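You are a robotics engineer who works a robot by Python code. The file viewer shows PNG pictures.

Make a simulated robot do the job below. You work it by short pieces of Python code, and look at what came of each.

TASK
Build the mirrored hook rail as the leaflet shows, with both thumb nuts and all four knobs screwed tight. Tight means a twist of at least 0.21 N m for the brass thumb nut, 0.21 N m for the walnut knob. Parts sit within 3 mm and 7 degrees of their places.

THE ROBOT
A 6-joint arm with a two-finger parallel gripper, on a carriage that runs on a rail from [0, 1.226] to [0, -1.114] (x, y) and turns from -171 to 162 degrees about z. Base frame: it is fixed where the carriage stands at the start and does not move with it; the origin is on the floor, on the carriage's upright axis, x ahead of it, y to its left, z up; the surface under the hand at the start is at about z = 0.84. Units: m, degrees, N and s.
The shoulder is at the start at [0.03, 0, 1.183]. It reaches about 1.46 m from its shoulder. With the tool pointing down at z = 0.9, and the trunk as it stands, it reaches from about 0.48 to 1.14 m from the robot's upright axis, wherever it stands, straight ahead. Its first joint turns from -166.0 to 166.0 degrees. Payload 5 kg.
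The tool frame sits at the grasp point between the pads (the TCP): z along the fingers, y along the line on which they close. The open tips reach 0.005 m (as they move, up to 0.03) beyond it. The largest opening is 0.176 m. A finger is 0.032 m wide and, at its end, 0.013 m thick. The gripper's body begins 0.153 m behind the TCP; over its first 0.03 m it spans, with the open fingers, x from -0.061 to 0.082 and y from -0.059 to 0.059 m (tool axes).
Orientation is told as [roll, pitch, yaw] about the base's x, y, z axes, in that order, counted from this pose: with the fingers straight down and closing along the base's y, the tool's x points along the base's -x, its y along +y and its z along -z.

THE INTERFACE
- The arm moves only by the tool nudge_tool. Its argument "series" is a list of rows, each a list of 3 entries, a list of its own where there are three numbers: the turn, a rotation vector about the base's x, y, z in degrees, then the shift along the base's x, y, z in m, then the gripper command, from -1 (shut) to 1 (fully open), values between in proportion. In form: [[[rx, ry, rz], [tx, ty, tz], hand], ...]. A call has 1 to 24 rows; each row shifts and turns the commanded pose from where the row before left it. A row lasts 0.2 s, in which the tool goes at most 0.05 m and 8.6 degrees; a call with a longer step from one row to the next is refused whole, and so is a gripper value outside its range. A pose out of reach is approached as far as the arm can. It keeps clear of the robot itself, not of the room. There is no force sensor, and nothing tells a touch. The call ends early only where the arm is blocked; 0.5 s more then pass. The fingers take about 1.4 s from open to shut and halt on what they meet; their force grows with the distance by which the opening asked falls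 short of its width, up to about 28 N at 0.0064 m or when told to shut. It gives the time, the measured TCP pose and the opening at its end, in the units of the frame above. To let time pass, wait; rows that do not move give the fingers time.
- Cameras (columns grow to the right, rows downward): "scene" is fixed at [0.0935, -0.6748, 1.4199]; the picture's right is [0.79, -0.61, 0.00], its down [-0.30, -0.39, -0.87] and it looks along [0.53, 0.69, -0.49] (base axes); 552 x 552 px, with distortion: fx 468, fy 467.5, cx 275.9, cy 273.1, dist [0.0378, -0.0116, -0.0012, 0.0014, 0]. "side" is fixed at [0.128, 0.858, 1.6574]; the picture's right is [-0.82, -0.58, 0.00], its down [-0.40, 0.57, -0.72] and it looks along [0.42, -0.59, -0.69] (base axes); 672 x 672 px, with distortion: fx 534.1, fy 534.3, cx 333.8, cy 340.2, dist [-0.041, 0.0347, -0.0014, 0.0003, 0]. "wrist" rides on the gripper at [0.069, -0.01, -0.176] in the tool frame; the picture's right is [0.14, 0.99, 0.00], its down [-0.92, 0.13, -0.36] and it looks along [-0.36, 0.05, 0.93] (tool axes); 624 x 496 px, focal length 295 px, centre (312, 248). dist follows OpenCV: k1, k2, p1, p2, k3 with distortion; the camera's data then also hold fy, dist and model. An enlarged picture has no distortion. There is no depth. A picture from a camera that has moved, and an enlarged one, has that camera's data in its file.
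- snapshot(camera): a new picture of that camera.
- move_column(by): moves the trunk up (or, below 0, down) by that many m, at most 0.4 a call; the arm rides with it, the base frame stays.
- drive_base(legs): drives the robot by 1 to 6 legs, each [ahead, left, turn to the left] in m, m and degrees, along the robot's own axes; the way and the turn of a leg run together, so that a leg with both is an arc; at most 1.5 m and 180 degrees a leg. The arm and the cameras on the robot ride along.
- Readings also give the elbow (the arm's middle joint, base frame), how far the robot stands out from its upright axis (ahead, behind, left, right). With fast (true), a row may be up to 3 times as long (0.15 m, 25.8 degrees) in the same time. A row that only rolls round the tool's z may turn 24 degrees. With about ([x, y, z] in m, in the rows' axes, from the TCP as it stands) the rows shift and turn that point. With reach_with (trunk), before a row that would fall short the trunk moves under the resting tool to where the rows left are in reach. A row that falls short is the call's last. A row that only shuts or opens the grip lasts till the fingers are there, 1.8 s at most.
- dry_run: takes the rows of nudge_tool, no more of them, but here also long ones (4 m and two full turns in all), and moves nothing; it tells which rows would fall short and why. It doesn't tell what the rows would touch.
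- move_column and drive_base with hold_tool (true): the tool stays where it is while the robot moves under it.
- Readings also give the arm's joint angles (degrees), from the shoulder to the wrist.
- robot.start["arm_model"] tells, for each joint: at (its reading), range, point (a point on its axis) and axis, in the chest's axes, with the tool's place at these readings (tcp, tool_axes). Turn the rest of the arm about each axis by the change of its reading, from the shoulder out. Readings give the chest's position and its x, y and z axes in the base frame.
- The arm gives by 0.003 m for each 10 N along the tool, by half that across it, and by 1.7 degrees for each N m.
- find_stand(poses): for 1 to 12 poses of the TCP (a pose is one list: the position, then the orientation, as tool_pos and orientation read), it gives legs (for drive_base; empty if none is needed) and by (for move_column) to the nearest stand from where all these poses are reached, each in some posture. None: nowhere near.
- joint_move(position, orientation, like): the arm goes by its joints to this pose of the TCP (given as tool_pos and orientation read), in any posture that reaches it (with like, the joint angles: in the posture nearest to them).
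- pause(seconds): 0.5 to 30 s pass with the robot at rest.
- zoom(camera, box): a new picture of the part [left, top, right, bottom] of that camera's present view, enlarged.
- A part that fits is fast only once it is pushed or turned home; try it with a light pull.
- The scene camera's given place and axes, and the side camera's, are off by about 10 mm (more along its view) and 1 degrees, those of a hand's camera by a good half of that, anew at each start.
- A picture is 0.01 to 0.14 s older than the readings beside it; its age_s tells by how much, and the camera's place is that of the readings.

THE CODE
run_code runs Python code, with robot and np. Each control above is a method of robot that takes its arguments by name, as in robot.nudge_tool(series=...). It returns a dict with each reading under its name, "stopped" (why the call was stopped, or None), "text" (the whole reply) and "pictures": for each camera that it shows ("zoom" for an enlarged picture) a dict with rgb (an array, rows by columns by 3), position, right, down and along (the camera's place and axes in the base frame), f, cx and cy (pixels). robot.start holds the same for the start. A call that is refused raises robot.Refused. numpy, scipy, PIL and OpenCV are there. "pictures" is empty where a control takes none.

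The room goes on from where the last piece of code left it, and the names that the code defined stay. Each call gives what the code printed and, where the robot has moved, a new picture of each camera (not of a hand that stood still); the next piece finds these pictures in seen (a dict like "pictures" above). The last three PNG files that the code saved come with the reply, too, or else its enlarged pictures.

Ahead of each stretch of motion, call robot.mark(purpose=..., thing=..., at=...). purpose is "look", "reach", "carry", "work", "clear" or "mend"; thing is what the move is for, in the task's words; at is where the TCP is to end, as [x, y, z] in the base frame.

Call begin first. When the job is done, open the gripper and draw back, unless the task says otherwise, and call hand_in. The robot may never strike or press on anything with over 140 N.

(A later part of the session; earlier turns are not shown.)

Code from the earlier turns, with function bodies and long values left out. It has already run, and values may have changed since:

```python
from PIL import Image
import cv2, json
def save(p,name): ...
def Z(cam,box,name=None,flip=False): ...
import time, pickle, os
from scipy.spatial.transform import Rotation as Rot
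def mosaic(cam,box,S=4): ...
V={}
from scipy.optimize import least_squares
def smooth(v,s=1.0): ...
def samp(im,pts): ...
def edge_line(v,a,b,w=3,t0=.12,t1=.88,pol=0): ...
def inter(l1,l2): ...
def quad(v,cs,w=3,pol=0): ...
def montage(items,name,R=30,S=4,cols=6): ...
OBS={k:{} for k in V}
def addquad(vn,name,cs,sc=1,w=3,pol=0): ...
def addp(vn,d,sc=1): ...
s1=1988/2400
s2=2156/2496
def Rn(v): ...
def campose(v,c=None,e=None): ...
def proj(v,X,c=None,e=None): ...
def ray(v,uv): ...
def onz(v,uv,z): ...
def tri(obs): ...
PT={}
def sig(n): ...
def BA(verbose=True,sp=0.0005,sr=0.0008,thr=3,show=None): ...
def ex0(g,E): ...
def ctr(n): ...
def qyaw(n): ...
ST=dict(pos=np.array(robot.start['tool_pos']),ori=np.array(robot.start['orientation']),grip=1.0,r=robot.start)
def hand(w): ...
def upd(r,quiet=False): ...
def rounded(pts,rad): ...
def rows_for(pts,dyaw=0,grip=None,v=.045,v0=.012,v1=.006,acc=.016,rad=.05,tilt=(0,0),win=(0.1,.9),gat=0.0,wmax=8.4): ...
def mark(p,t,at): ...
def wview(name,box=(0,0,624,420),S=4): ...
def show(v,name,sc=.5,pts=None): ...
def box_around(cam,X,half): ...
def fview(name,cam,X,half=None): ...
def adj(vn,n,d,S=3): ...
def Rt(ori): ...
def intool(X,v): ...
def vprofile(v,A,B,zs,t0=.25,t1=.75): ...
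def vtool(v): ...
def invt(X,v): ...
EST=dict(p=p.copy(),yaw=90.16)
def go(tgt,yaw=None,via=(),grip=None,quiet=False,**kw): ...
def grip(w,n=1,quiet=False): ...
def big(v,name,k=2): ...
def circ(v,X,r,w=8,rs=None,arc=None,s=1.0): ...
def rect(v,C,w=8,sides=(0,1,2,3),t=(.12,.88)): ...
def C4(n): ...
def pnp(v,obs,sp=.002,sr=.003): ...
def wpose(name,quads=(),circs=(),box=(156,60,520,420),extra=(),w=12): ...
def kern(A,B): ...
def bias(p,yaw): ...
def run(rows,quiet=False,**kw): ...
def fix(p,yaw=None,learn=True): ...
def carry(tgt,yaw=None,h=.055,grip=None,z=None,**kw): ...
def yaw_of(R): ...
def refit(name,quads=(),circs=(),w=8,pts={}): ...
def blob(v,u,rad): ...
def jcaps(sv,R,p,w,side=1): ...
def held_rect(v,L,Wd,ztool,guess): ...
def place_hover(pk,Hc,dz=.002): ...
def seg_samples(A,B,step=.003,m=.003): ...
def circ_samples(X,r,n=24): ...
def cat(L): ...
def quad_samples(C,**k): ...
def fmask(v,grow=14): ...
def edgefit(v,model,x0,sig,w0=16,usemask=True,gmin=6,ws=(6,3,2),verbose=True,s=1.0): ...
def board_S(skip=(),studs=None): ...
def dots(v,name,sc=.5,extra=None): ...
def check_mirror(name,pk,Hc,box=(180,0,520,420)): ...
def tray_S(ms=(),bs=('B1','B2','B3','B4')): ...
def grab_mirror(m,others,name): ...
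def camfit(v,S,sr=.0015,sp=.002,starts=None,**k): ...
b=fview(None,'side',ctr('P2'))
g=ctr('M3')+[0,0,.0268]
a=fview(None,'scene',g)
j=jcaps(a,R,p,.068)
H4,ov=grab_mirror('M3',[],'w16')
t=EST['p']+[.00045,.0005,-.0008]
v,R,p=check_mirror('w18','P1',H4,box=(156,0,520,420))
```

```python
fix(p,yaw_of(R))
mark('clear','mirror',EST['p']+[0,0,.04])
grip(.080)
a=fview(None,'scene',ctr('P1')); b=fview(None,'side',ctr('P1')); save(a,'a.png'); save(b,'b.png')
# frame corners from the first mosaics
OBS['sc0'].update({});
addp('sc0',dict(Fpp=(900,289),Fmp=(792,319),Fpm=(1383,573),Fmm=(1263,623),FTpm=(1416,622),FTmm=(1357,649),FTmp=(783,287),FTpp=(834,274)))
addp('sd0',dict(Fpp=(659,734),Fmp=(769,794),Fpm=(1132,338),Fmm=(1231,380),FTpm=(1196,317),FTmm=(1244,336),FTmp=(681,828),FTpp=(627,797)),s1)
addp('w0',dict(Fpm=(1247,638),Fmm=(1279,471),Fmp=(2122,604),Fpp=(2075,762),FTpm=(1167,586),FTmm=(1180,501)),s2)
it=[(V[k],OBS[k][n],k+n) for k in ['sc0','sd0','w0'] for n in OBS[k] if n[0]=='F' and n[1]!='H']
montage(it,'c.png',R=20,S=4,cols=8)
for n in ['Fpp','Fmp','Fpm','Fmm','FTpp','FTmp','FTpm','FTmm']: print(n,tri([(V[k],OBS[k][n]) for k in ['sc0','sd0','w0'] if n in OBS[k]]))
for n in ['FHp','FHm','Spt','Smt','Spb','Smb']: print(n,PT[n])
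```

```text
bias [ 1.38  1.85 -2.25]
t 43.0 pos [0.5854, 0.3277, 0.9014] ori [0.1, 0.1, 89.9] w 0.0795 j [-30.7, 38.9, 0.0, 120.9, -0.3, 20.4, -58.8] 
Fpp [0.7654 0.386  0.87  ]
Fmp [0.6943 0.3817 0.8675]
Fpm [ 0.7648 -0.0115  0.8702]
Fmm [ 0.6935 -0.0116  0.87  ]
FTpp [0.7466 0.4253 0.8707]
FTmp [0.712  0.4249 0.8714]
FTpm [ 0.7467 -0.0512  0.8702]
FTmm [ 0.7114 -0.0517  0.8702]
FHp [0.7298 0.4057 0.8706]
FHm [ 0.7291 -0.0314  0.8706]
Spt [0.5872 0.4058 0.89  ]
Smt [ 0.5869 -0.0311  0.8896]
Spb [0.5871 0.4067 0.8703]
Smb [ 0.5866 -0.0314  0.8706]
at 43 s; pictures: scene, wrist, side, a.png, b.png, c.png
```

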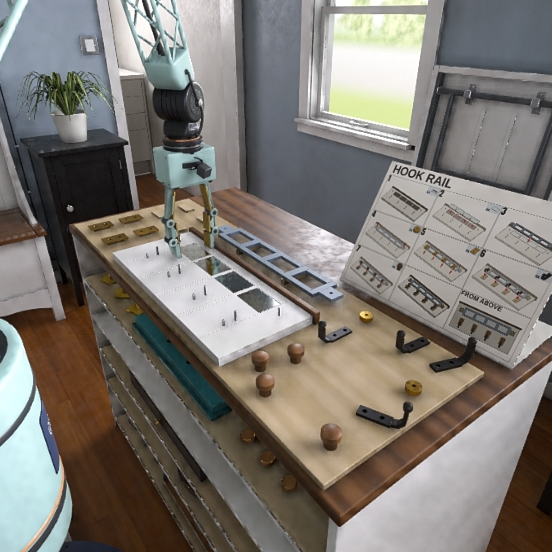

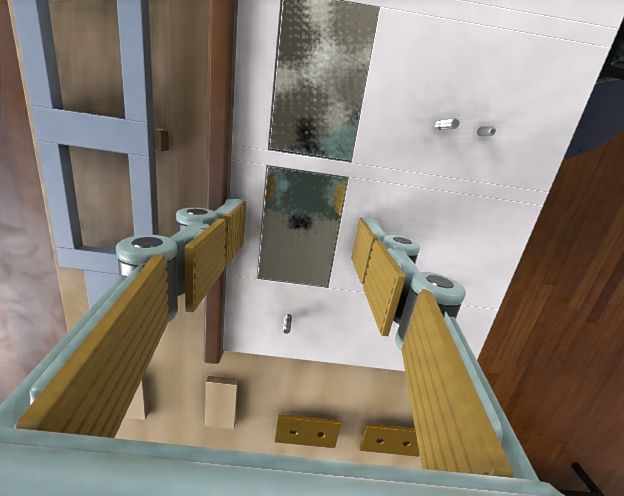

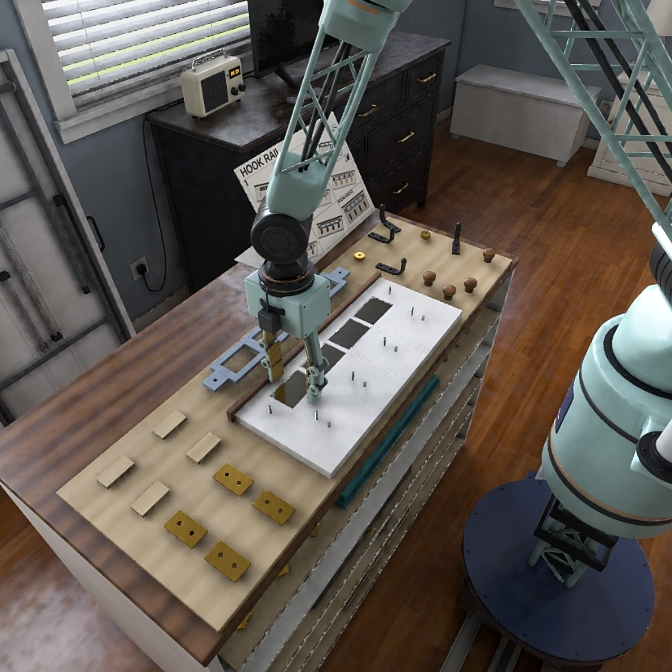

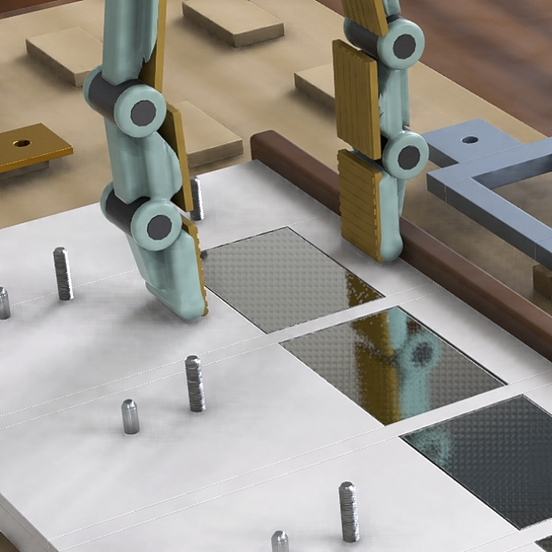

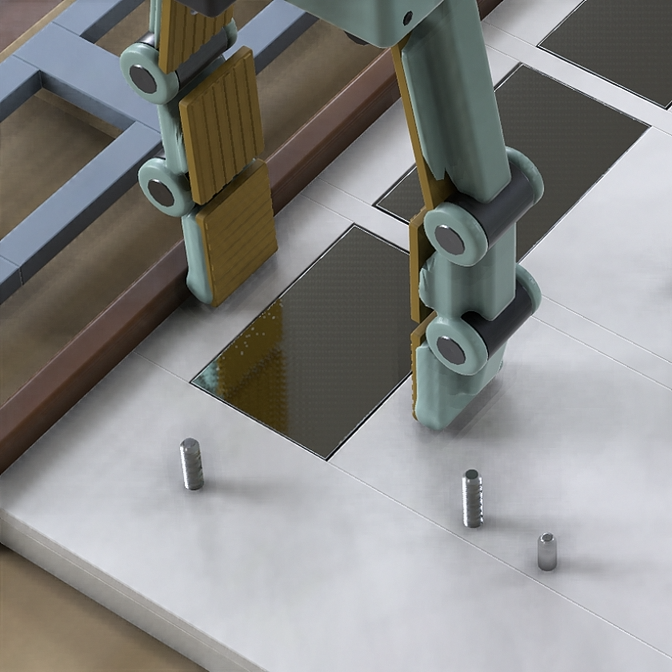

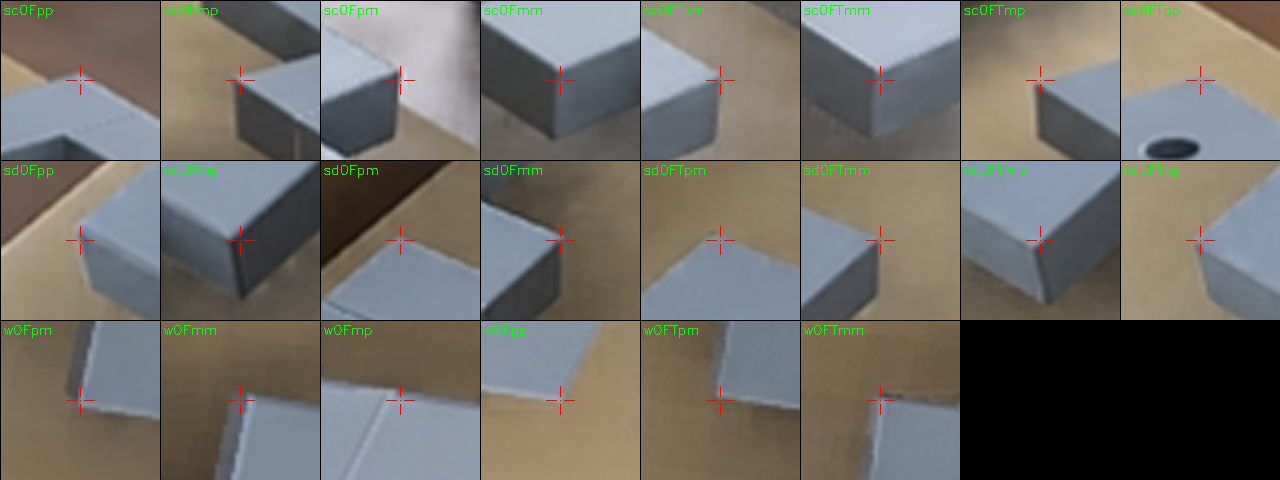

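```python
for k in ['sc0','sd0','w0']:
    for n in [n for n in OBS[k] if n[0]=='F' and n[1]!='H']: del OBS[k][n]
v=V['w0']
for u in [(1312,510),(1478,536),(1453,638),(1289,615),(1531,543),(1691,569),(1659,669),(1498,645),(1946,609),(2104,632),(2057,730),(1902,706)]:
    print((onz(v,(np.array(u)+.5)/s2-.5,.8705)-[.7294,.1872,0])*1e3)
v=V['w17']; print('lip',onz(v,np.array([137,700])*2.,.870),onz(v,np.array([155,200])*2.,.870))
print('lip top',tri([(V['sc0'],(1279,712)),(V['sd0'],np.array([1371,346])/s1)]))
zs=np.arange(1,-13,-.5)*1e-3
print(np.c_[zs*1e3,vprofile(V['sc0'],np.array([.7115,-.0515,.8705]),np.array([.7467,-.0515,.8705]),zs)].round(1))
```

```text
[ -22.4101 -181.7273  870.5   ]
[ -22.2371 -107.84    870.5   ]
[  21.9664 -106.5963  870.5   ]
[  22.5522 -181.9281  870.5   ]
[-22.7073 -84.1407 870.5   ]
[-22.1582 -11.1784 870.5   ]
[ 22.1401  -9.9184 870.5   ]
[ 22.103  -85.6259 870.5   ]
[-21.8574 107.5235 870.5   ]
[-22.4108 182.328  870.5   ]
[ 22.9818 183.21   870.5   ]
[ 22.5415 106.9511 870.5   ]
lip [0.6382 0.4469 0.87  ] [0.6395 0.251  0.87  ]
lip top [ 0.6409 -0.0785  0.8788]
[[  1.  163.6 174.  190.7]
 [  0.5 133.9 144.1 159.5]
 [  0.  104.2 113.6 126.9]
 [ -0.5  97.5 105.9 117.4]
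 [ -1.   98.6 106.4 116.8]
 [ -1.5  97.5 105.2 115.1]
 [ -2.   95.7 103.2 112.9]
 [ -2.5  94.6 102.  111.4]
 [ -3.   94.  101.2 110.5]
 [ -3.5  93.5 100.5 109.7]
 [ -4.   93.   99.9 108.9]
 [ -4.5  92.6  99.7 108.4]
 [ -5.   92.3  99.4 108. ]
 [ -5.5  91.8  98.8 107.4]
 [ -6.   91.3  98.2 106.6]
 [ -6.5  90.9  97.5 105.5]
 [ -7.   90.1  96.  103.4]
 [ -7.5  90.5  94.4 100. ]
 [ -8.  105.9 106.9 109.8]
 [ -8.5 124.6 122.7 123.1]
 [ -9.  128.4 125.  124.3]
 [ -9.5 128.9 125.  124.3]
 [-10.  129.7 126.  125.6]
 [-10.5 130.5 126.9 126.7]
 [-11.  130.9 127.4 127.3]
 [-11.5 131.4 127.6 127.6]
 [-12.  132.6 128.8 128.4]
 [-12.5 134.4 130.6 129.8]]
at 43 s; pictures: none, as the robot has not moved
```

```python
def boardshift(cam,X):
    a=fview(None,cam,X); Xs,Ts=board_S()
    x=edgefit(a,lambda e:(proj(a,Xs+np.r_[e,0]),proj(a,Xs+Ts*1e-4+np.r_[e,0])),np.zeros(2),np.array([.003,.003]),w0=4,ws=(3,2),usemask=False); return x*1e3
print(boardshift('scene',ctr('P4')),boardshift('side',ctr('P2')))
for k in ['sc0','sd0']:
    a=V[k]; Xs,Ts=board_S(); print(edgefit(a,lambda e:(proj(a,Xs+np.r_[e,0]),proj(a,Xs+Ts*1e-4+np.r_[e,0])),np.zeros(2),np.array([.003,.003]),w0=4,ws=(3,2),usemask=False)*1e3)
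v=V['w9']; xs=np.arange(.632,.655,.0005)
for z in [.870,.879]:
    X=np.stack(np.broadcast_arrays(xs[:,None],np.linspace(.04,.08,20)[None],z),-1); c=samp(v['rgb'].astype(np.float32),proj(v,X)).mean(1)
    print(z,[(round(x*1e3,1),int(a[0]),int(a[2])) for x,a in zip(xs,c)])
v=wview('w19',(156,124,312,372),4); save(v,'a.png')
```

```text
edgefit n 244/245 med 0.19 px shift [0. 0.]
  edgefit n 299/336 med 0.36 px shift [0. 0.]
[-0.1345  0.126 ] [ 0.1596 -0.0402]
  edgefit n 445/456 med 0.14 px shift [-1.  0.]
[-0.1619  0.1465]
  edgefit n 452/456 med 0.17 px shift [0. 0.]
[ 0.0539 -0.0908]
0.87 [(np.float64(632.0), 139, 133), (np.float64(632.5), 137, 131), (np.float64(633.0), 134, 128), (np.float64(633.5), 132, 126), (np.float64(634.0), 131, 125), (np.float64(634.5), 131, 124), (np.float64(635.0), 130, 123), (np.float64(635.5), 126, 120), (np.float64(636.0), 121, 116), (np.float64(636.5), 116, 112), (np.float64(637.0), 106, 104), (np.float64(637.5), 99, 99), (np.float64(638.0), 96, 96), (np.float64(638.5), 94, 94), (np.float64(639.0), 75, 71), (np.float64(639.5), 55, 43), (np.float64(640.0), 67, 53), (np.float64(640.5), 77, 61), (np.float64(641.0), 75, 52), (np.float64(641.5), 73, 40), (np.float64(642.0), 75, 39), (np.float64(642.5), 78, 39), (np.float64(643.0), 84, 41), (np.float64(643.5), 87, 41), (np.float64(644.0), 98, 46), (np.float64(644.5), 108, 52), (np.float64(645.0), 114, 57), (np.float64(645.5), 115, 58), (np.float64(646.0), 116, 58), (np.float64(646.5), 116, 59), (np.float64(647.0), 117, 59), (np.float64(647.5), 118, 60), (np.float64(648.0), 119, 60), (np.float64(648.5), 119, 61), (np.float64(649.0), 120, 61), (np.float64(649.5), 120, 61), (np.float64(650.0), 121, 61), (np.float64(650.5), 121, 62), (np.float64(651.0), 121, 62), (np.float64(651.5), 121, 62), (np.float64(652.0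), 121, 62), (np.float64(652.5), 121, 63), (np.float64(653.0), 123, 63), (np.float64(653.5), 129, 68), (np.float64(654.0), 138, 77), (np.float64(654.5), 141, 79), (np.float64(655.0), 138, 74)]
0.879 [(np.float64(632.0), 131, 124), (np.float64(632.5), 131, 124), (np.float64(633.0), 130, 123), (np.float64(633.5), 125, 119), (np.float64(634.0), 120, 115), (np.float64(634.5), 114, 110), (np.float64(635.0), 104, 103), (np.float64(635.5), 98, 98), (np.float64(636.0), 95, 94), (np.float64(636.5), 99, 98), (np.float64(637.0), 46, 37), (np.float64(637.5), 61, 48), (np.float64(638.0), 73, 57), (np.float64(638.5), 83, 64), (np.float64(639.0), 72, 42), (np.float64(639.5), 75, 39), (np.float64(640.0), 78, 39), (np.float64(640.5), 84, 41), (np.float64(641.0), 85, 40), (np.float64(641.5), 96, 45), (np.float64(642.0), 107, 51), (np.float64(642.5), 113, 56), (np.float64(643.0), 115, 58), (np.float64(643.5), 116, 58), (np.float64(644.0), 117, 59), (np.float64(644.5), 117, 59), (np.float64(645.0), 118, 60), (np.float64(645.5), 119, 60), (np.float64(646.0), 119, 61), (np.float64(646.5), 120, 61), (np.float64(647.0), 120, 61), (np.float64(647.5), 121, 62), (np.float64(648.0), 121, 62), (np.float64(648.5), 121, 62), (np.float64(649.0), 121, 62), (np.float64(649.5), 121, 63), (np.float64(650.0), 122, 63), (np.float64(650.5), 125, 65), (np.float64(651.0), 134, 73), (np.float64(651.5), 141, 79), (np.float64(652.0), 142, 78), (np.float64(652.5), 120, 74), (np.float64(653.0), 100, 68), (np.float64(653.5), 100, 68), (np.float64(654.0), 100, 68), (np.float64(654.5), 99, 67), (np.float64(655.0), 101, 67)]
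at 43 s; pictures: a.png
```

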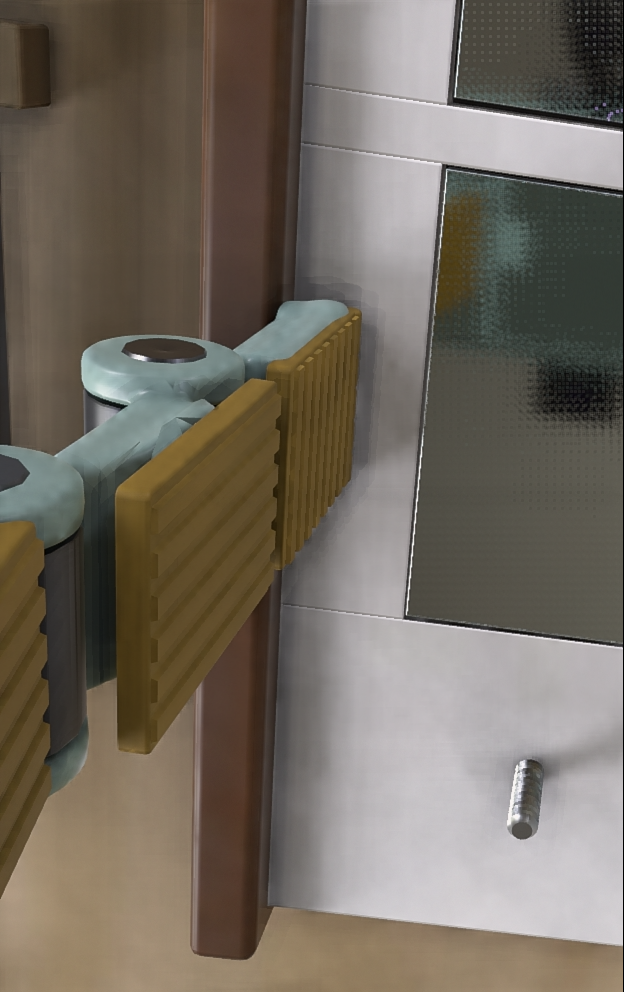

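```python
def R2(a): return Rot.from_euler('z',a,degrees=True).as_matrix()
def rectC(cx,cy,hx,hy): return np.array([[cx+hx,cy+hy,0],[cx+hx,cy-hy,0],[cx-hx,cy-hy,0],[cx-hx,cy+hy,0]])
FS=cat([seg_samples(np.array([s*.0355,-.1987,0]),np.array([s*.0355,.1987,0])) for s in(-1,1)]+[quad_samples(rectC(0,c,.0223,.0374)) for c in(-.1444,-.0481,.0481,.1444)]+[circ_samples(np.array([0,s*.2185,0]),.0039) for s in(-1,1)]
   +[seg_samples(np.array([s*.0175,q*.2,0]),np.array([s*.0175,q*.2384,0])) for s in(-1,1) for q in(-1,1)]+[seg_samples(np.array([-.0175,q*.2384,0]),np.array([.0175,q*.2384,0])) for q in(-1,1)])
def posed(S,x):
    """x: position(3), rotvec(3)"""
    R=Rot.from_rotvec(x[3:6]).as_matrix(); return S[0]@R.T+x[:3],S[1]@R.T
def objfit(v,S,x0,sig,**k):
    def mod(x):
        X,T=posed(S,x); return proj(v,X),proj(v,X+T*1e-4)
    return edgefit(v,mod,np.array(x0,float),np.array(sig,float),**k)
for k in ['sc0','sd0','w0','w9','w17']:
    x=objfit(V[k],FS,[.7294,.1872,.8705,0,0,-.001],[.002,.002,1e-5,1e-5,1e-5,.01],w0=3,ws=(3,2),usemask=k[0]=='w'); print(k,x[:3],np.degrees(x[5]))
FX=np.array([.7294,.1872,.8705,0,0,np.radians(-.08)])
g=np.array([.7294,.1872,.8943])
mark('reach','frame',g)
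carry(g,h=.04,grip=hand(.086),gat=.25,v1=.002)
v=wview('w20',(100,0,624,440)); R,p=camfit(v,cat([posed(FS,FX),board_S()])); dots(v,'a.png')
a=fview(None,'scene',g); j=jcaps(a,R,p,.086); print('overlap',.8705-((j['p2'][2]+j['m2'][2])/2-.0458))
```

```text
edgefit n 635/638 med 0.39 px shift [ 0. -1.]
sc0 [0.7298 0.1877 0.8705] -0.09552599054688571
  edgefit n 638/638 med 0.60 px shift [ 0. -1.]
sd0 [0.7299 0.1867 0.8705] -0.06518515221386745
  edgefit n 602/603 med 0.93 px shift [0. 0.]
w0 [0.7294 0.1873 0.8705] -0.08051467154560499
  edgefit n 12/12 med 0.13 px shift [2. 3.]
w9 [0.7291 0.1872 0.8705] 0.0019482904877055679
code30:24: RuntimeWarning: Mean of empty slice.
  Q=P[ok][None]+D[:,None]; sc=np.sqrt(np.linalg.norm(samp(im,Q+.7*N[ok])-samp(im,Q-.7*N[ok]),axis=-1)).mean(1); d0=D[sc.argmax()]
numpy/_core/_methods.py:136: RuntimeWarning: invalid value encountered in divide
  ret = um.true_divide(
numpy/_core/fromnumeric.py:3860: RuntimeWarning: Mean of empty slice.
  return _methods._mean(a, axis=axis, dtype=dtype,
numpy/_core/_methods.py:144: RuntimeWarning: invalid value encountered in scalar divide
  ret = ret.dtype.type(ret / rcount)
  edgefit n 0/0 med nan px shift [-3. -3.]
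w17 [0.7294 0.1872 0.8705] -0.057295779513082325
t 45.6 pos [0.7306, 0.1854, 0.8943] ori [0.2, 0.1, 89.9] w 0.086 j [-14.9, 42.8, 0.0, 110.8, 0.1, 26.5, -75.1] 
   reading - aim (mm) [ 0.9 -2.7  1.3]
  inl 416 med 0.37 tool [0.7292 0.1862 0.8935] [-0.13 -0.08 89.97] e [ 0.06 -0.21  0.06] minus aim [-0.23 -0.99 -0.84]
    p1 [353. 367.] tool [ 17.1  62.  -68.6] z 0.9619
    m1 [855. 219.] tool [ 17.1 -63.3 -67.9] z 0.9615
    p2 [363. 598.] tool [ 17.1  60.9 -18.4] z 0.9117
    m2 [844. 443.] tool [ 17.1 -61.9 -17.6] z 0.9112
overlap 0.004830302029396605
at 46 s; pictures: scene, wrist, side, a.png
```

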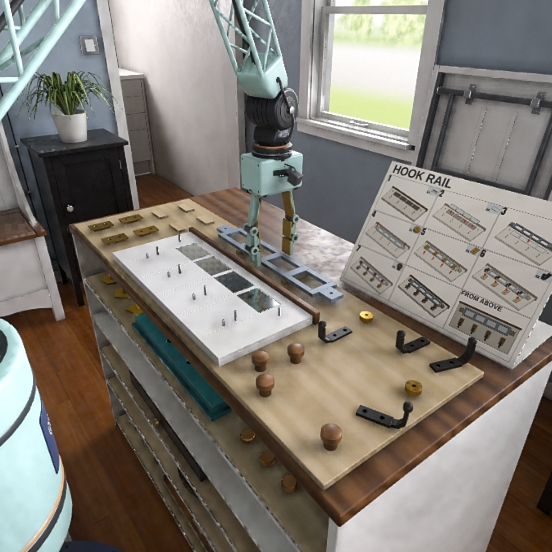

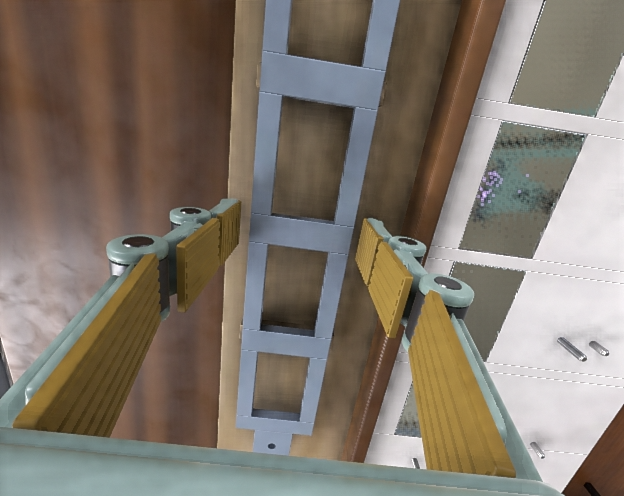

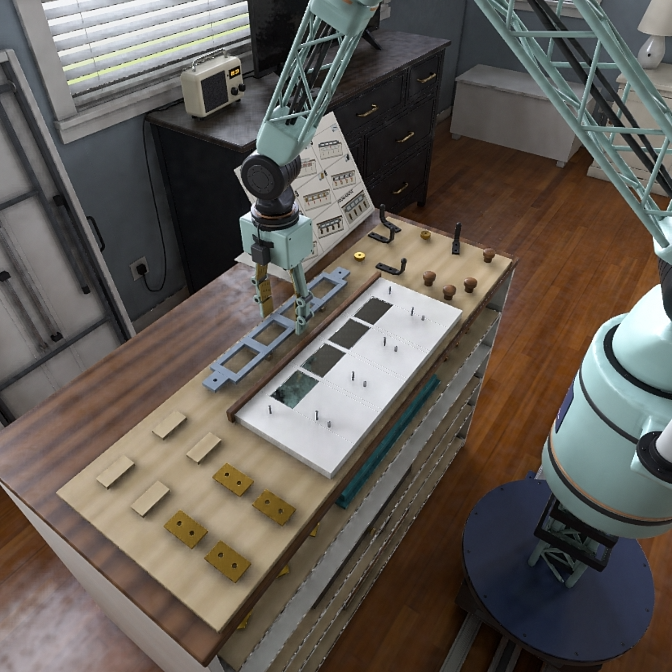

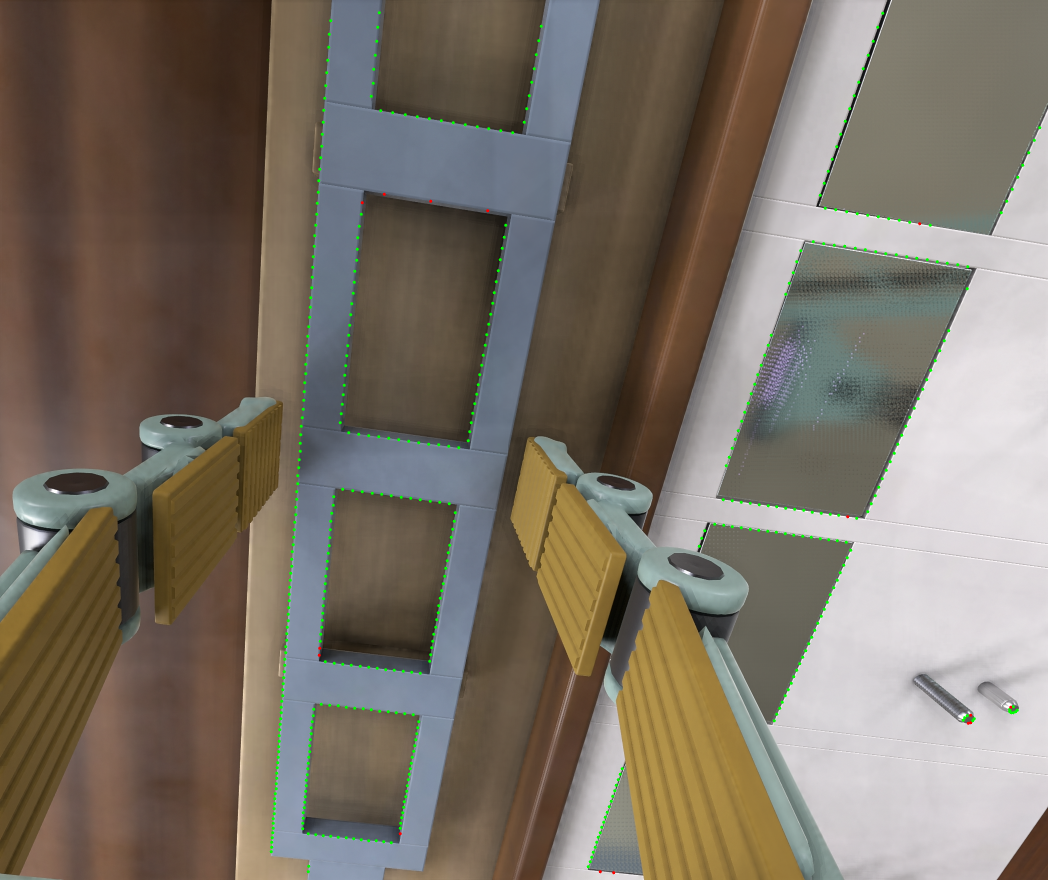

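```python
grip(.062)
v=wview('w21',(100,0,624,440)); R,p=camfit(v,board_S()); dots(v,'a.png')
a=fview(None,'scene',g); j=jcaps(a,R,p,.071); print('overlap',.8705-((j['p2'][2]+j['m2'][2])/2-.0458))
def ends(zt=.8705,x=.7294):
    return [fview(None,c,np.array([x,y,zt])) for y in(.37,.0) for c in('scene','side')]
def multifit(vs,S,x0,sig,ws=(6,3,2),gmin=6):
    x0=np.array(x0,float); x=x0.copy(); sig=np.array(sig,float)
    for w in ws:
        D=[]
        for v in vs:
            X,T=posed(S,x); im=smooth(v); P=proj(v,X); Tn=proj(v,X+T*1e-4)-P; N=np.stack([Tn[:,1],-Tn[:,0]],1); N/=np.linalg.norm(N,axis=1)[:,None]
            ok=(P[:,0]>w+3)&(P[:,1]>w+3)&(P[:,0]<im.shape[1]-w-4)&(P[:,1]<im.shape[0]-w-4)
            ss=np.arange(-w,w+.01,.2); Q=P[:,None]+ss[None,:,None]*N[:,None]; G=np.linalg.norm(samp(im,Q+.5*N[:,None])-samp(im,Q-.5*N[:,None]),axis=-1)
            k=(G*np.exp(-ss**2/(2*(w*1.2)**2))).argmax(1); ok&=(G.max(1)>gmin)&(k>0)&(k<len(ss)-1); D.append((v,ok,(P+ss[k][:,None]*N)[ok],N[ok]))
        def f(x):
            X,T=posed(S,x); return np.concatenate([((proj(v,X[ok])-Tg)*N).sum(1) for v,ok,Tg,N in D]+[(x-x0)/sig*2])
        r=least_squares(f,x,x_scale=sig,loss='cauchy',f_scale=1.); x=r.x
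    i=0
    for v,ok,Tg,N in D: v['_T']=(Tg,r.fun[i:i+len(Tg)]); i+=len(Tg)
    print('  fit',x[:3],np.degrees(x[3:]).round(3),'med',[round(float(np.median(np.abs(v['_T'][1]))),2) if len(v['_T'][1]) else None for v in vs]); return x
multifit([V['sc0'],V['sd0']],FS,FX,[.003]*3+[.01]*3,ws=(3,2))
E=ends(); FX1=multifit(E,FS,FX,[.003]*3+[.01]*3,ws=(3,2))
```

```text
t 46.4 pos [0.7305, 0.1854, 0.8944] ori [0.1, 0.1, 89.9] w 0.072 j [-14.9, 42.8, 0.0, 110.8, 0.1, 26.4, -75.1] 
  inl 162 med 0.36 tool [0.7295 0.1861 0.8941] [-0.21 -0.14 89.94] e [ 0.12 -0.26  0.05] minus aim [ 0.15 -1.13 -0.22]
    p1 [384. 367.] tool [ 17.1  55.1 -66.1] z 0.9599
    m1 [827. 236.] tool [ 17.1 -55.6 -65.4] z 0.9597
    p2 [393. 597.] tool [ 17.1  54.  -15.9] z 0.9097
    m2 [817. 460.] tool [ 17.1 -54.2 -15.2] z 0.9095
overlap 0.0067053327512107685
  fit [0.7295 0.1871 0.8709] [-0.002 -0.863 -0.074] med [0.17, 0.2]
  fit [0.73   0.187  0.8709] [ 0.002 -0.831 -0.078] med [0.14, 0.23, 0.29, 0.25]
at 46 s; pictures: scene, wrist, side, a.png
```

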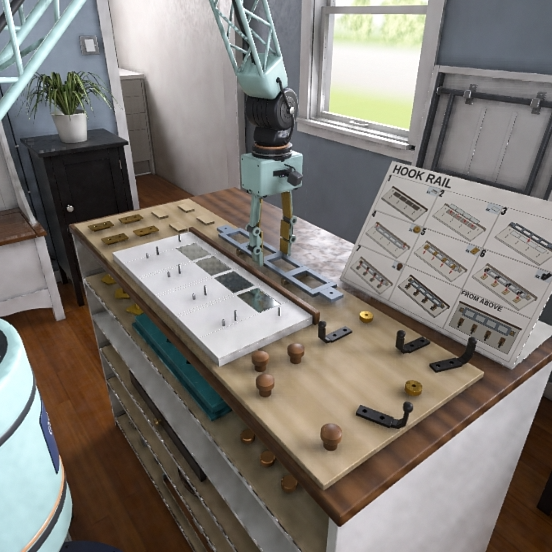

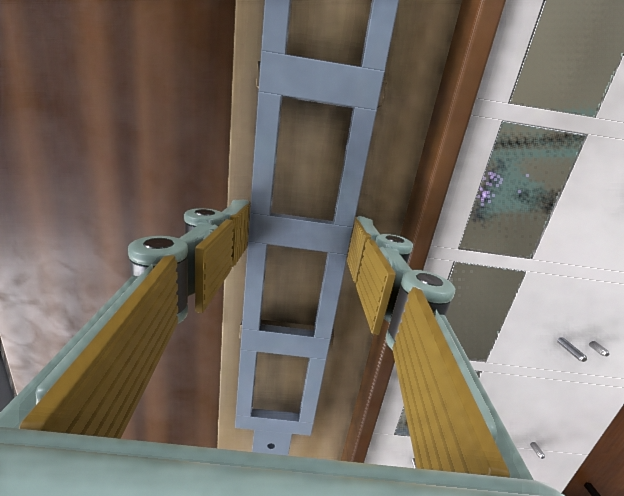

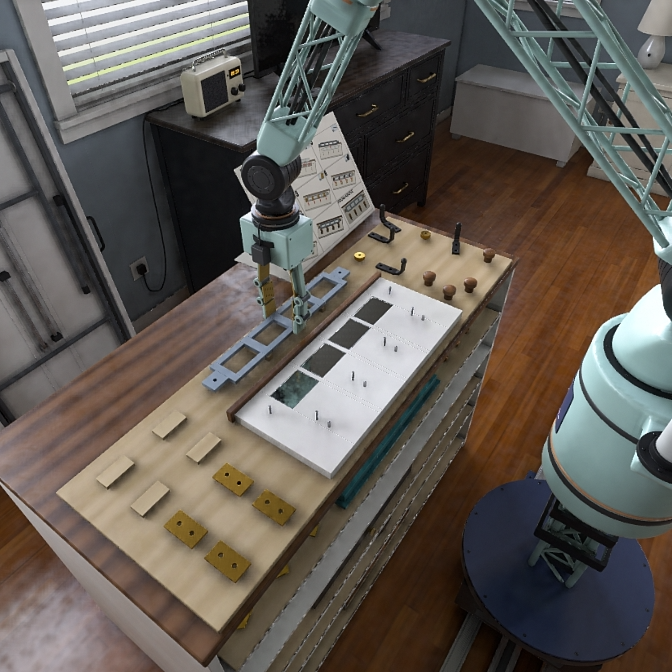

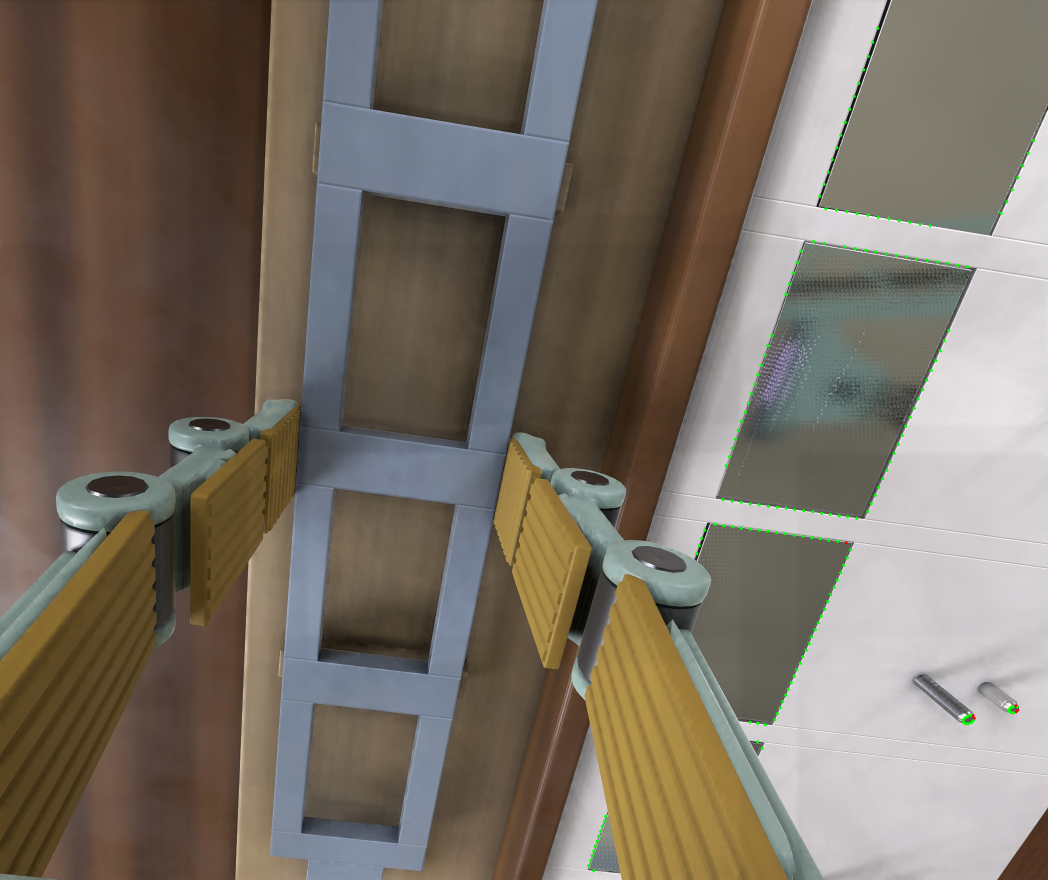

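```python
def frameS(hw=.036,wx=.0223,wy=.0374,tw=.0177):
    return cat([seg_samples(np.array([s*hw,-.1987,0]),np.array([s*hw,.1987,0])) for s in(-1,1)]+[quad_samples(rectC(0,c,wx,wy)) for c in(-.1444,-.0481,.0481,.1444)]+[circ_samples(np.array([0,s*.2185,0]),.0039,40) for s in(-1,1)]
   +[seg_samples(np.array([s*tw,q*.2,0]),np.array([s*tw,q*.2384,0])) for s in(-1,1) for q in(-1,1)]+[seg_samples(np.array([-tw,q*.2384,0]),np.array([tw,q*.2384,0])) for q in(-1,1)])
FS=frameS(wx=.0225,wy=.0375)
FX0=multifit([V['sc0'],V['sd0']],FS,FX,[.003]*3+[.01,.001,.01],ws=(3,2))
FX1=multifit(E,FS,FX,[.003]*3+[.01,.001,.01],ws=(3,2))
fix([.7298,.1862,.8941],89.94)
SC=(PT['Spt']+PT['Smt'])/2
t=EST['p']+np.r_[(SC-FX1[:3])[:2],.0305]
mark('carry','frame',t-[0,0,.023])
carry(t,z=.945,v=.025,v0=.006,acc=.008,v1=.002,rad=.025)
E=ends(.901,.587)
FX2=multifit(E,FS,np.r_[SC[:2],.9012,0,0,-.001],[.003]*3+[.02,.003,.02],ws=(10,6,3,2))
def holes(x): return np.array([Rot.from_rotvec(x[3:]).apply([0,s*.2185,0])+x[:3] for s in(1,-1)])
print((holes(FX2)-[PT['Spt'],PT['Smt']])*1e3)
for v,n in zip(E,'abcd'): dots(v,n+'.png',1)
Image.fromarray(np.vstack([np.hstack([cv2.resize(np.array(Image.open(n+'.png')),(600,600)) for n in r]) for r in('ab','cd')])).save('e.png')
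for n in 'abcd': os.remove(n+'.png')
```

```text
fit [0.7295 0.1871 0.8709] [ 0.001 -0.088 -0.073] med [0.14, 0.13]
  fit [0.73   0.187  0.8709] [ 0.001 -0.062 -0.082] med [0.15, 0.2, 0.24, 0.23]
  bias [ 1.51 -0.05 -1.18]
t 49.2 pos [0.5882, 0.1864, 0.9251] ori [0.2, 0.1, 89.9] w 0.072 j [-18.5, 34.4, 0.0, 128.3, 0.1, 17.4, -71.5] 
   reading - aim (mm) [1.2 0.8 0.3]
  fit [0.5869 0.1876 0.9015] [ 0.024  0.04  -0.111] med [0.21, 0.21, 0.2, 0.2]
[[ 0.1681  0.3234 11.5366]
 [-0.4052  0.2155 11.842 ]]
at 49 s; pictures: scene, wrist, side, e.png
```

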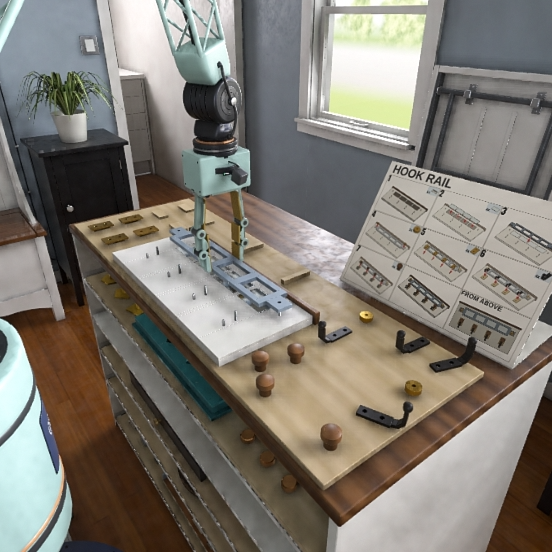

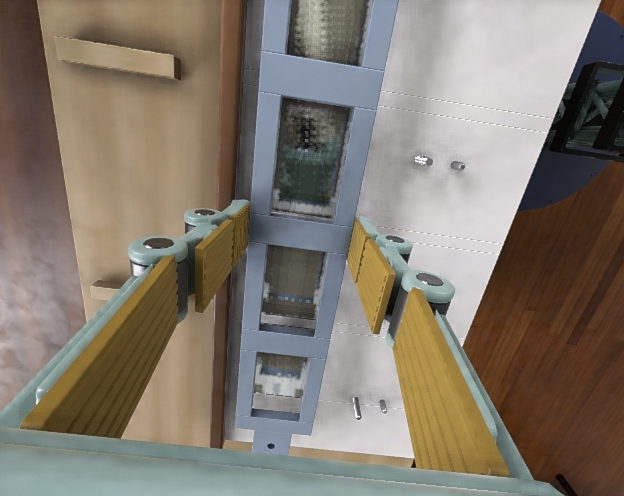

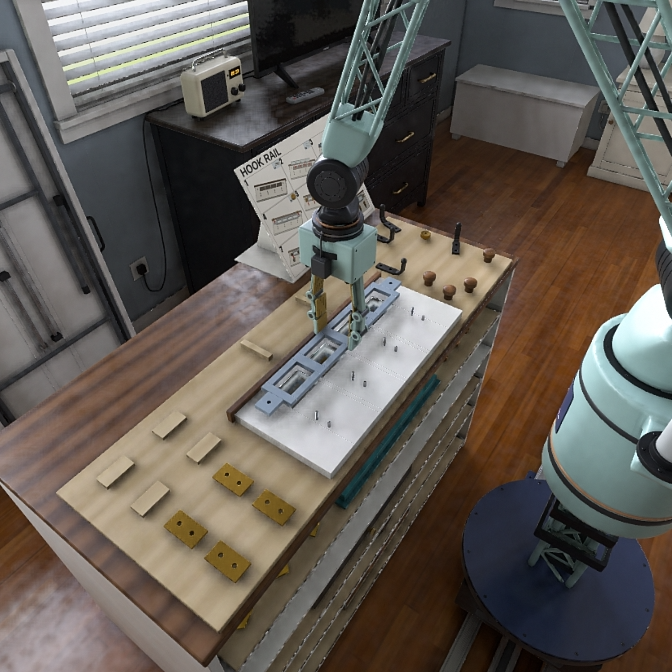

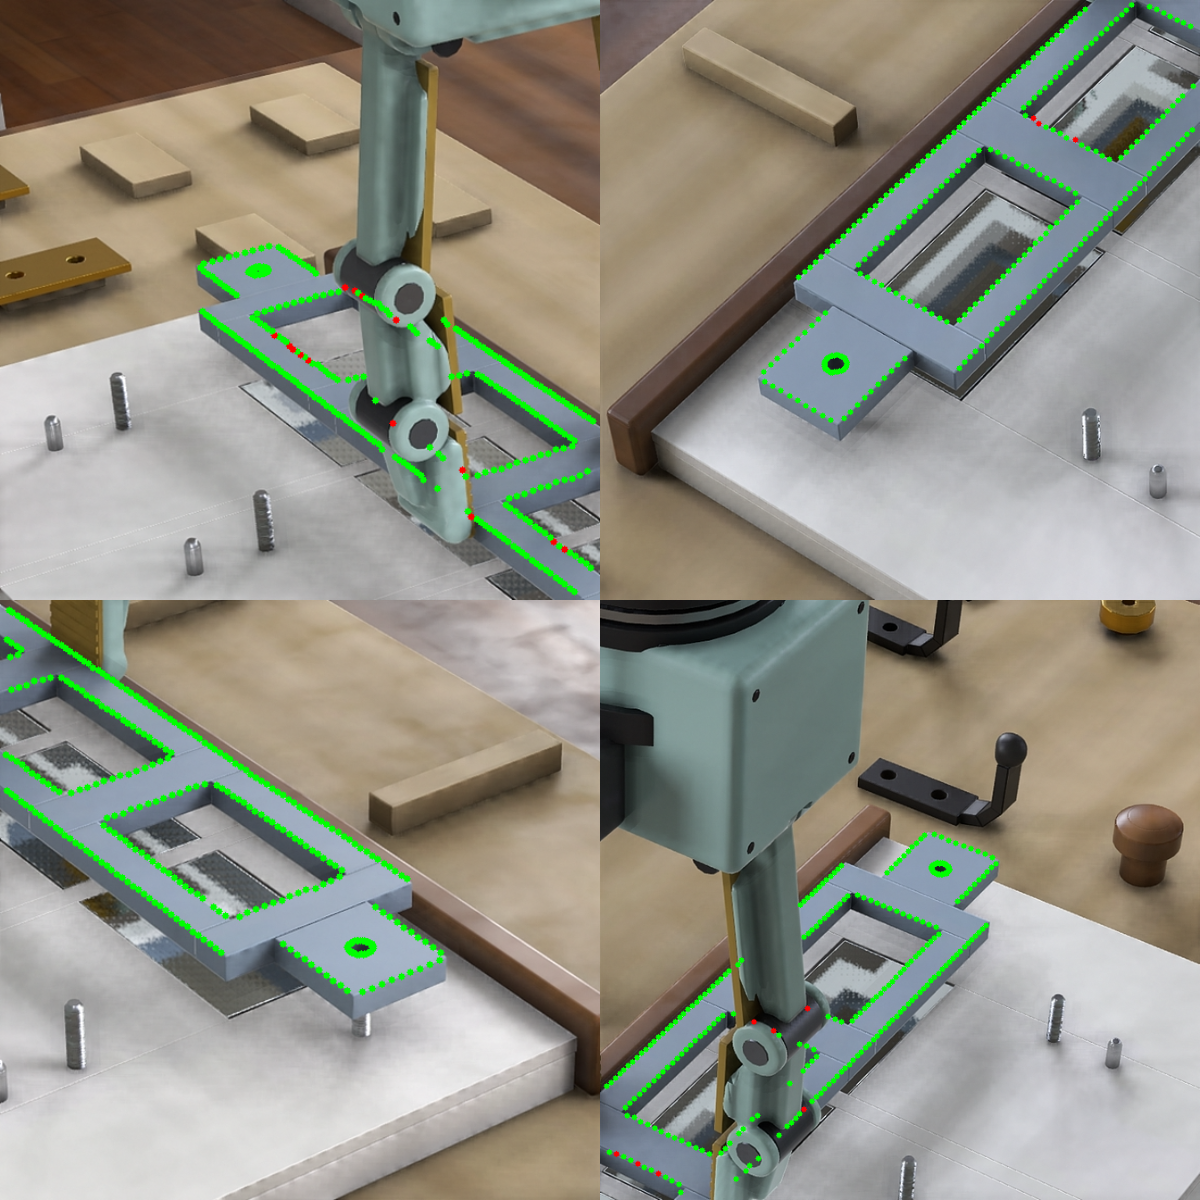

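```python
t=EST['p']+[.0001,-.00025,-.0226]
go(t,via=[t+[0,0,.020]],v=.004,v0=.002,v1=.0015,rad=.002)
E=ends(.878,.587)
FX3=multifit(E,FS,np.r_[SC[:2],.8787,0,0,-.001],[.003]*3+[.02,.003,.02],ws=(10,6,3,2))
print((holes(FX3)-[PT['Spt'],PT['Smt']])*1e3)
def grid(vs,name,sz=600,cols=2):
    ims=[cv2.resize(v['rgb'],(sz,int(sz*v['rgb'].shape[0]/v['rgb'].shape[1])),interpolation=cv2.INTER_CUBIC) for v in vs]
    ims=[np.pad(i,((0,sz-i.shape[0]),(0,0),(0,0))) if i.shape[0]<sz else i[:sz] for i in ims]
    while len(ims)%cols: ims.append(np.zeros_like(ims[0]))
    Image.fromarray(np.vstack([np.hstack(ims[i:i+cols]) for i in range(0,len(ims),cols)])).save(name)
grid(E,'a.png')
```

```text
t 50.9 pos [0.5868, 0.185, 0.9032] ori [0.2, 0.1, 89.9] w 0.072 j [-18.4, 36.4, 0.0, 128.6, 0.2, 15.1, -71.7] 
   reading - aim (mm) [-0.1 -1.3  1.2]
  fit [0.5867 0.1865 0.8801] [ 0.037 -0.062 -0.112] med [0.18, 0.22, 0.19, 0.2]
[[ 0.0086 -0.7645 -9.7913]
 [-0.5719 -0.8723 -9.5842]]
at 51 s; pictures: scene, wrist, side, a.png
```

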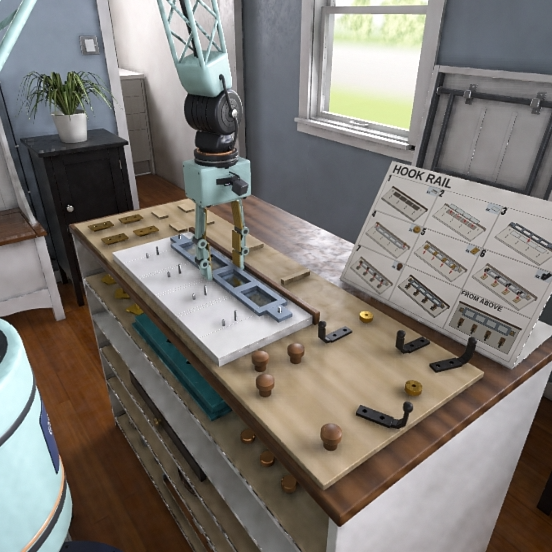

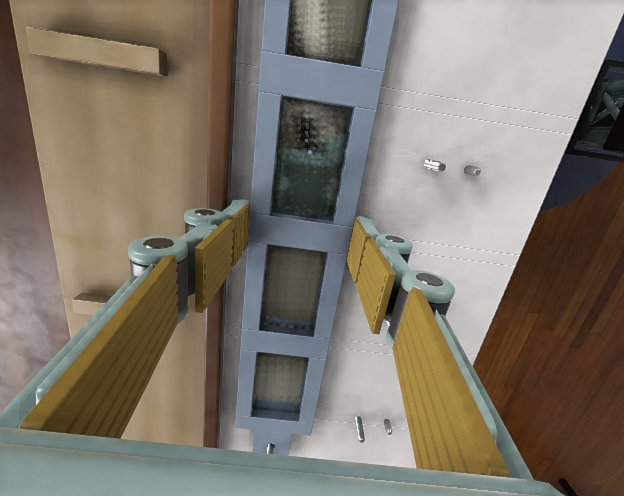

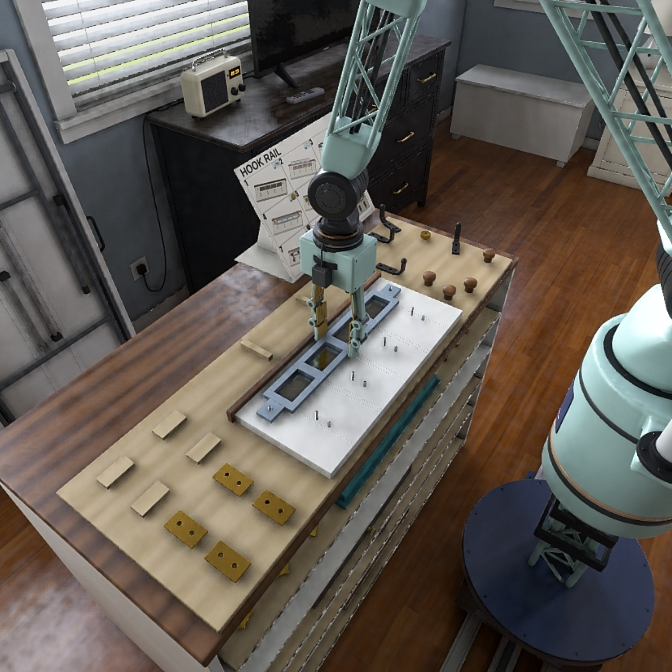

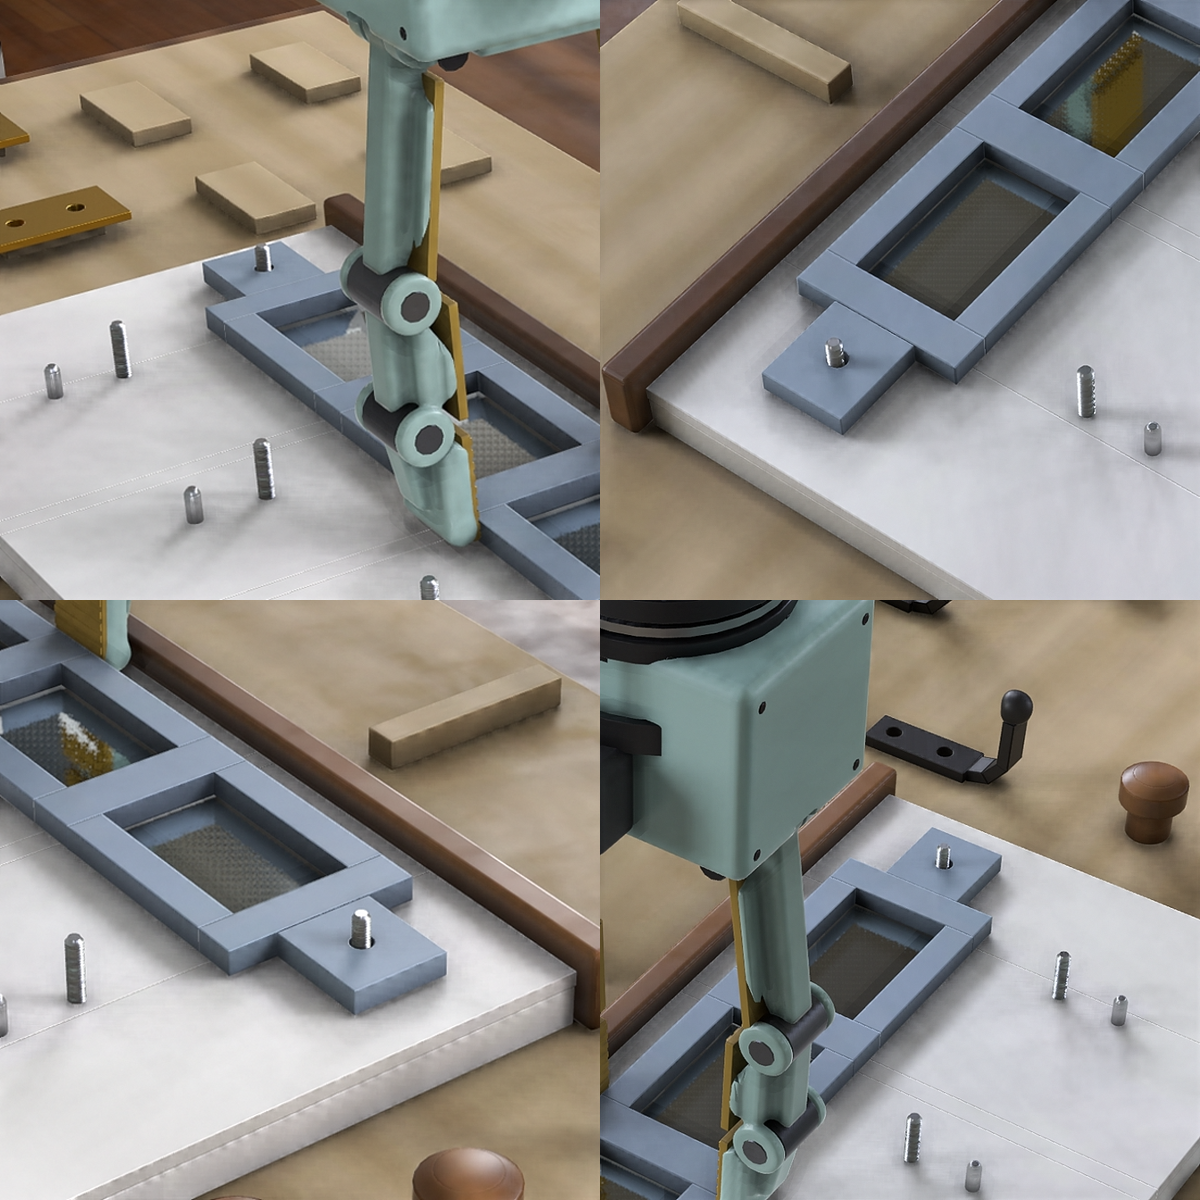

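```python
go(EST['p']+[.0002,.0005,-.0012],v0=.001,v1=.001)
mark('clear','frame',EST['p']+[0,0,.04])
grip(.0755)
E=ends(.878,.587)
FX3=multifit(E,FS,np.r_[SC[:2],.8787,0,0,-.001],[.003]*3+[.02,.003,.02],ws=(6,3,2))
print((holes(FX3)-[PT['Spt'],PT['Smt']])*1e3)
print(PT['N1'],PT['N2'])
K0={'K1':((1179,893),(1572,350)),'K2':((1000,930),(1656,406)),'K3':((1025,1047),(1743,376)),'K4':((1354,1300),(1821,255))}
KP={n:tri([(V['sc0'],a),(V['sd0'],np.array(b)/s1)]) for n,(a,b) in K0.items()}; print(KP)
vs=[fview(None,'scene',X,20) for X in [PT['N1'],PT['N2'],KP['K1'],KP['K4']]]
grid(vs,'a.png')
```

```text
t 51.5 pos [0.5869, 0.185, 0.9028] ori [0.2, 0.1, 89.9] w 0.072 j [-18.5, 36.5, 0.0, 128.5, -0.1, 15.1, -71.4] 
   reading - aim (mm) [-0.2 -1.8  2. ]
t 52.3 pos [0.5866, 0.1853, 0.9021] ori [0.2, 0.1, 89.9] w 0.0756 j [-18.4, 36.6, 0.0, 128.5, 0.0, 15.0, -71.4] 
  fit [0.5875 0.1874 0.879 ] [ 0.014 -0.069 -0.064] med [0.2, 0.2, 0.19, 0.2]
[[  0.6364   0.1151 -11.0137]
 [  0.4197   0.0066 -10.6322]]
[ 0.7345 -0.1308  0.8652] [ 0.6433 -0.3219  0.8648]
{'K1': array([ 0.5396, -0.1419,  0.8777]), 'K2': array([ 0.4753, -0.1208,  0.8785]), 'K3': array([ 0.4466, -0.1751,  0.8788]), 'K4': array([ 0.4596, -0.3186,  0.8783])}
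at 52 s; pictures: scene, wrist, side, a.png
```

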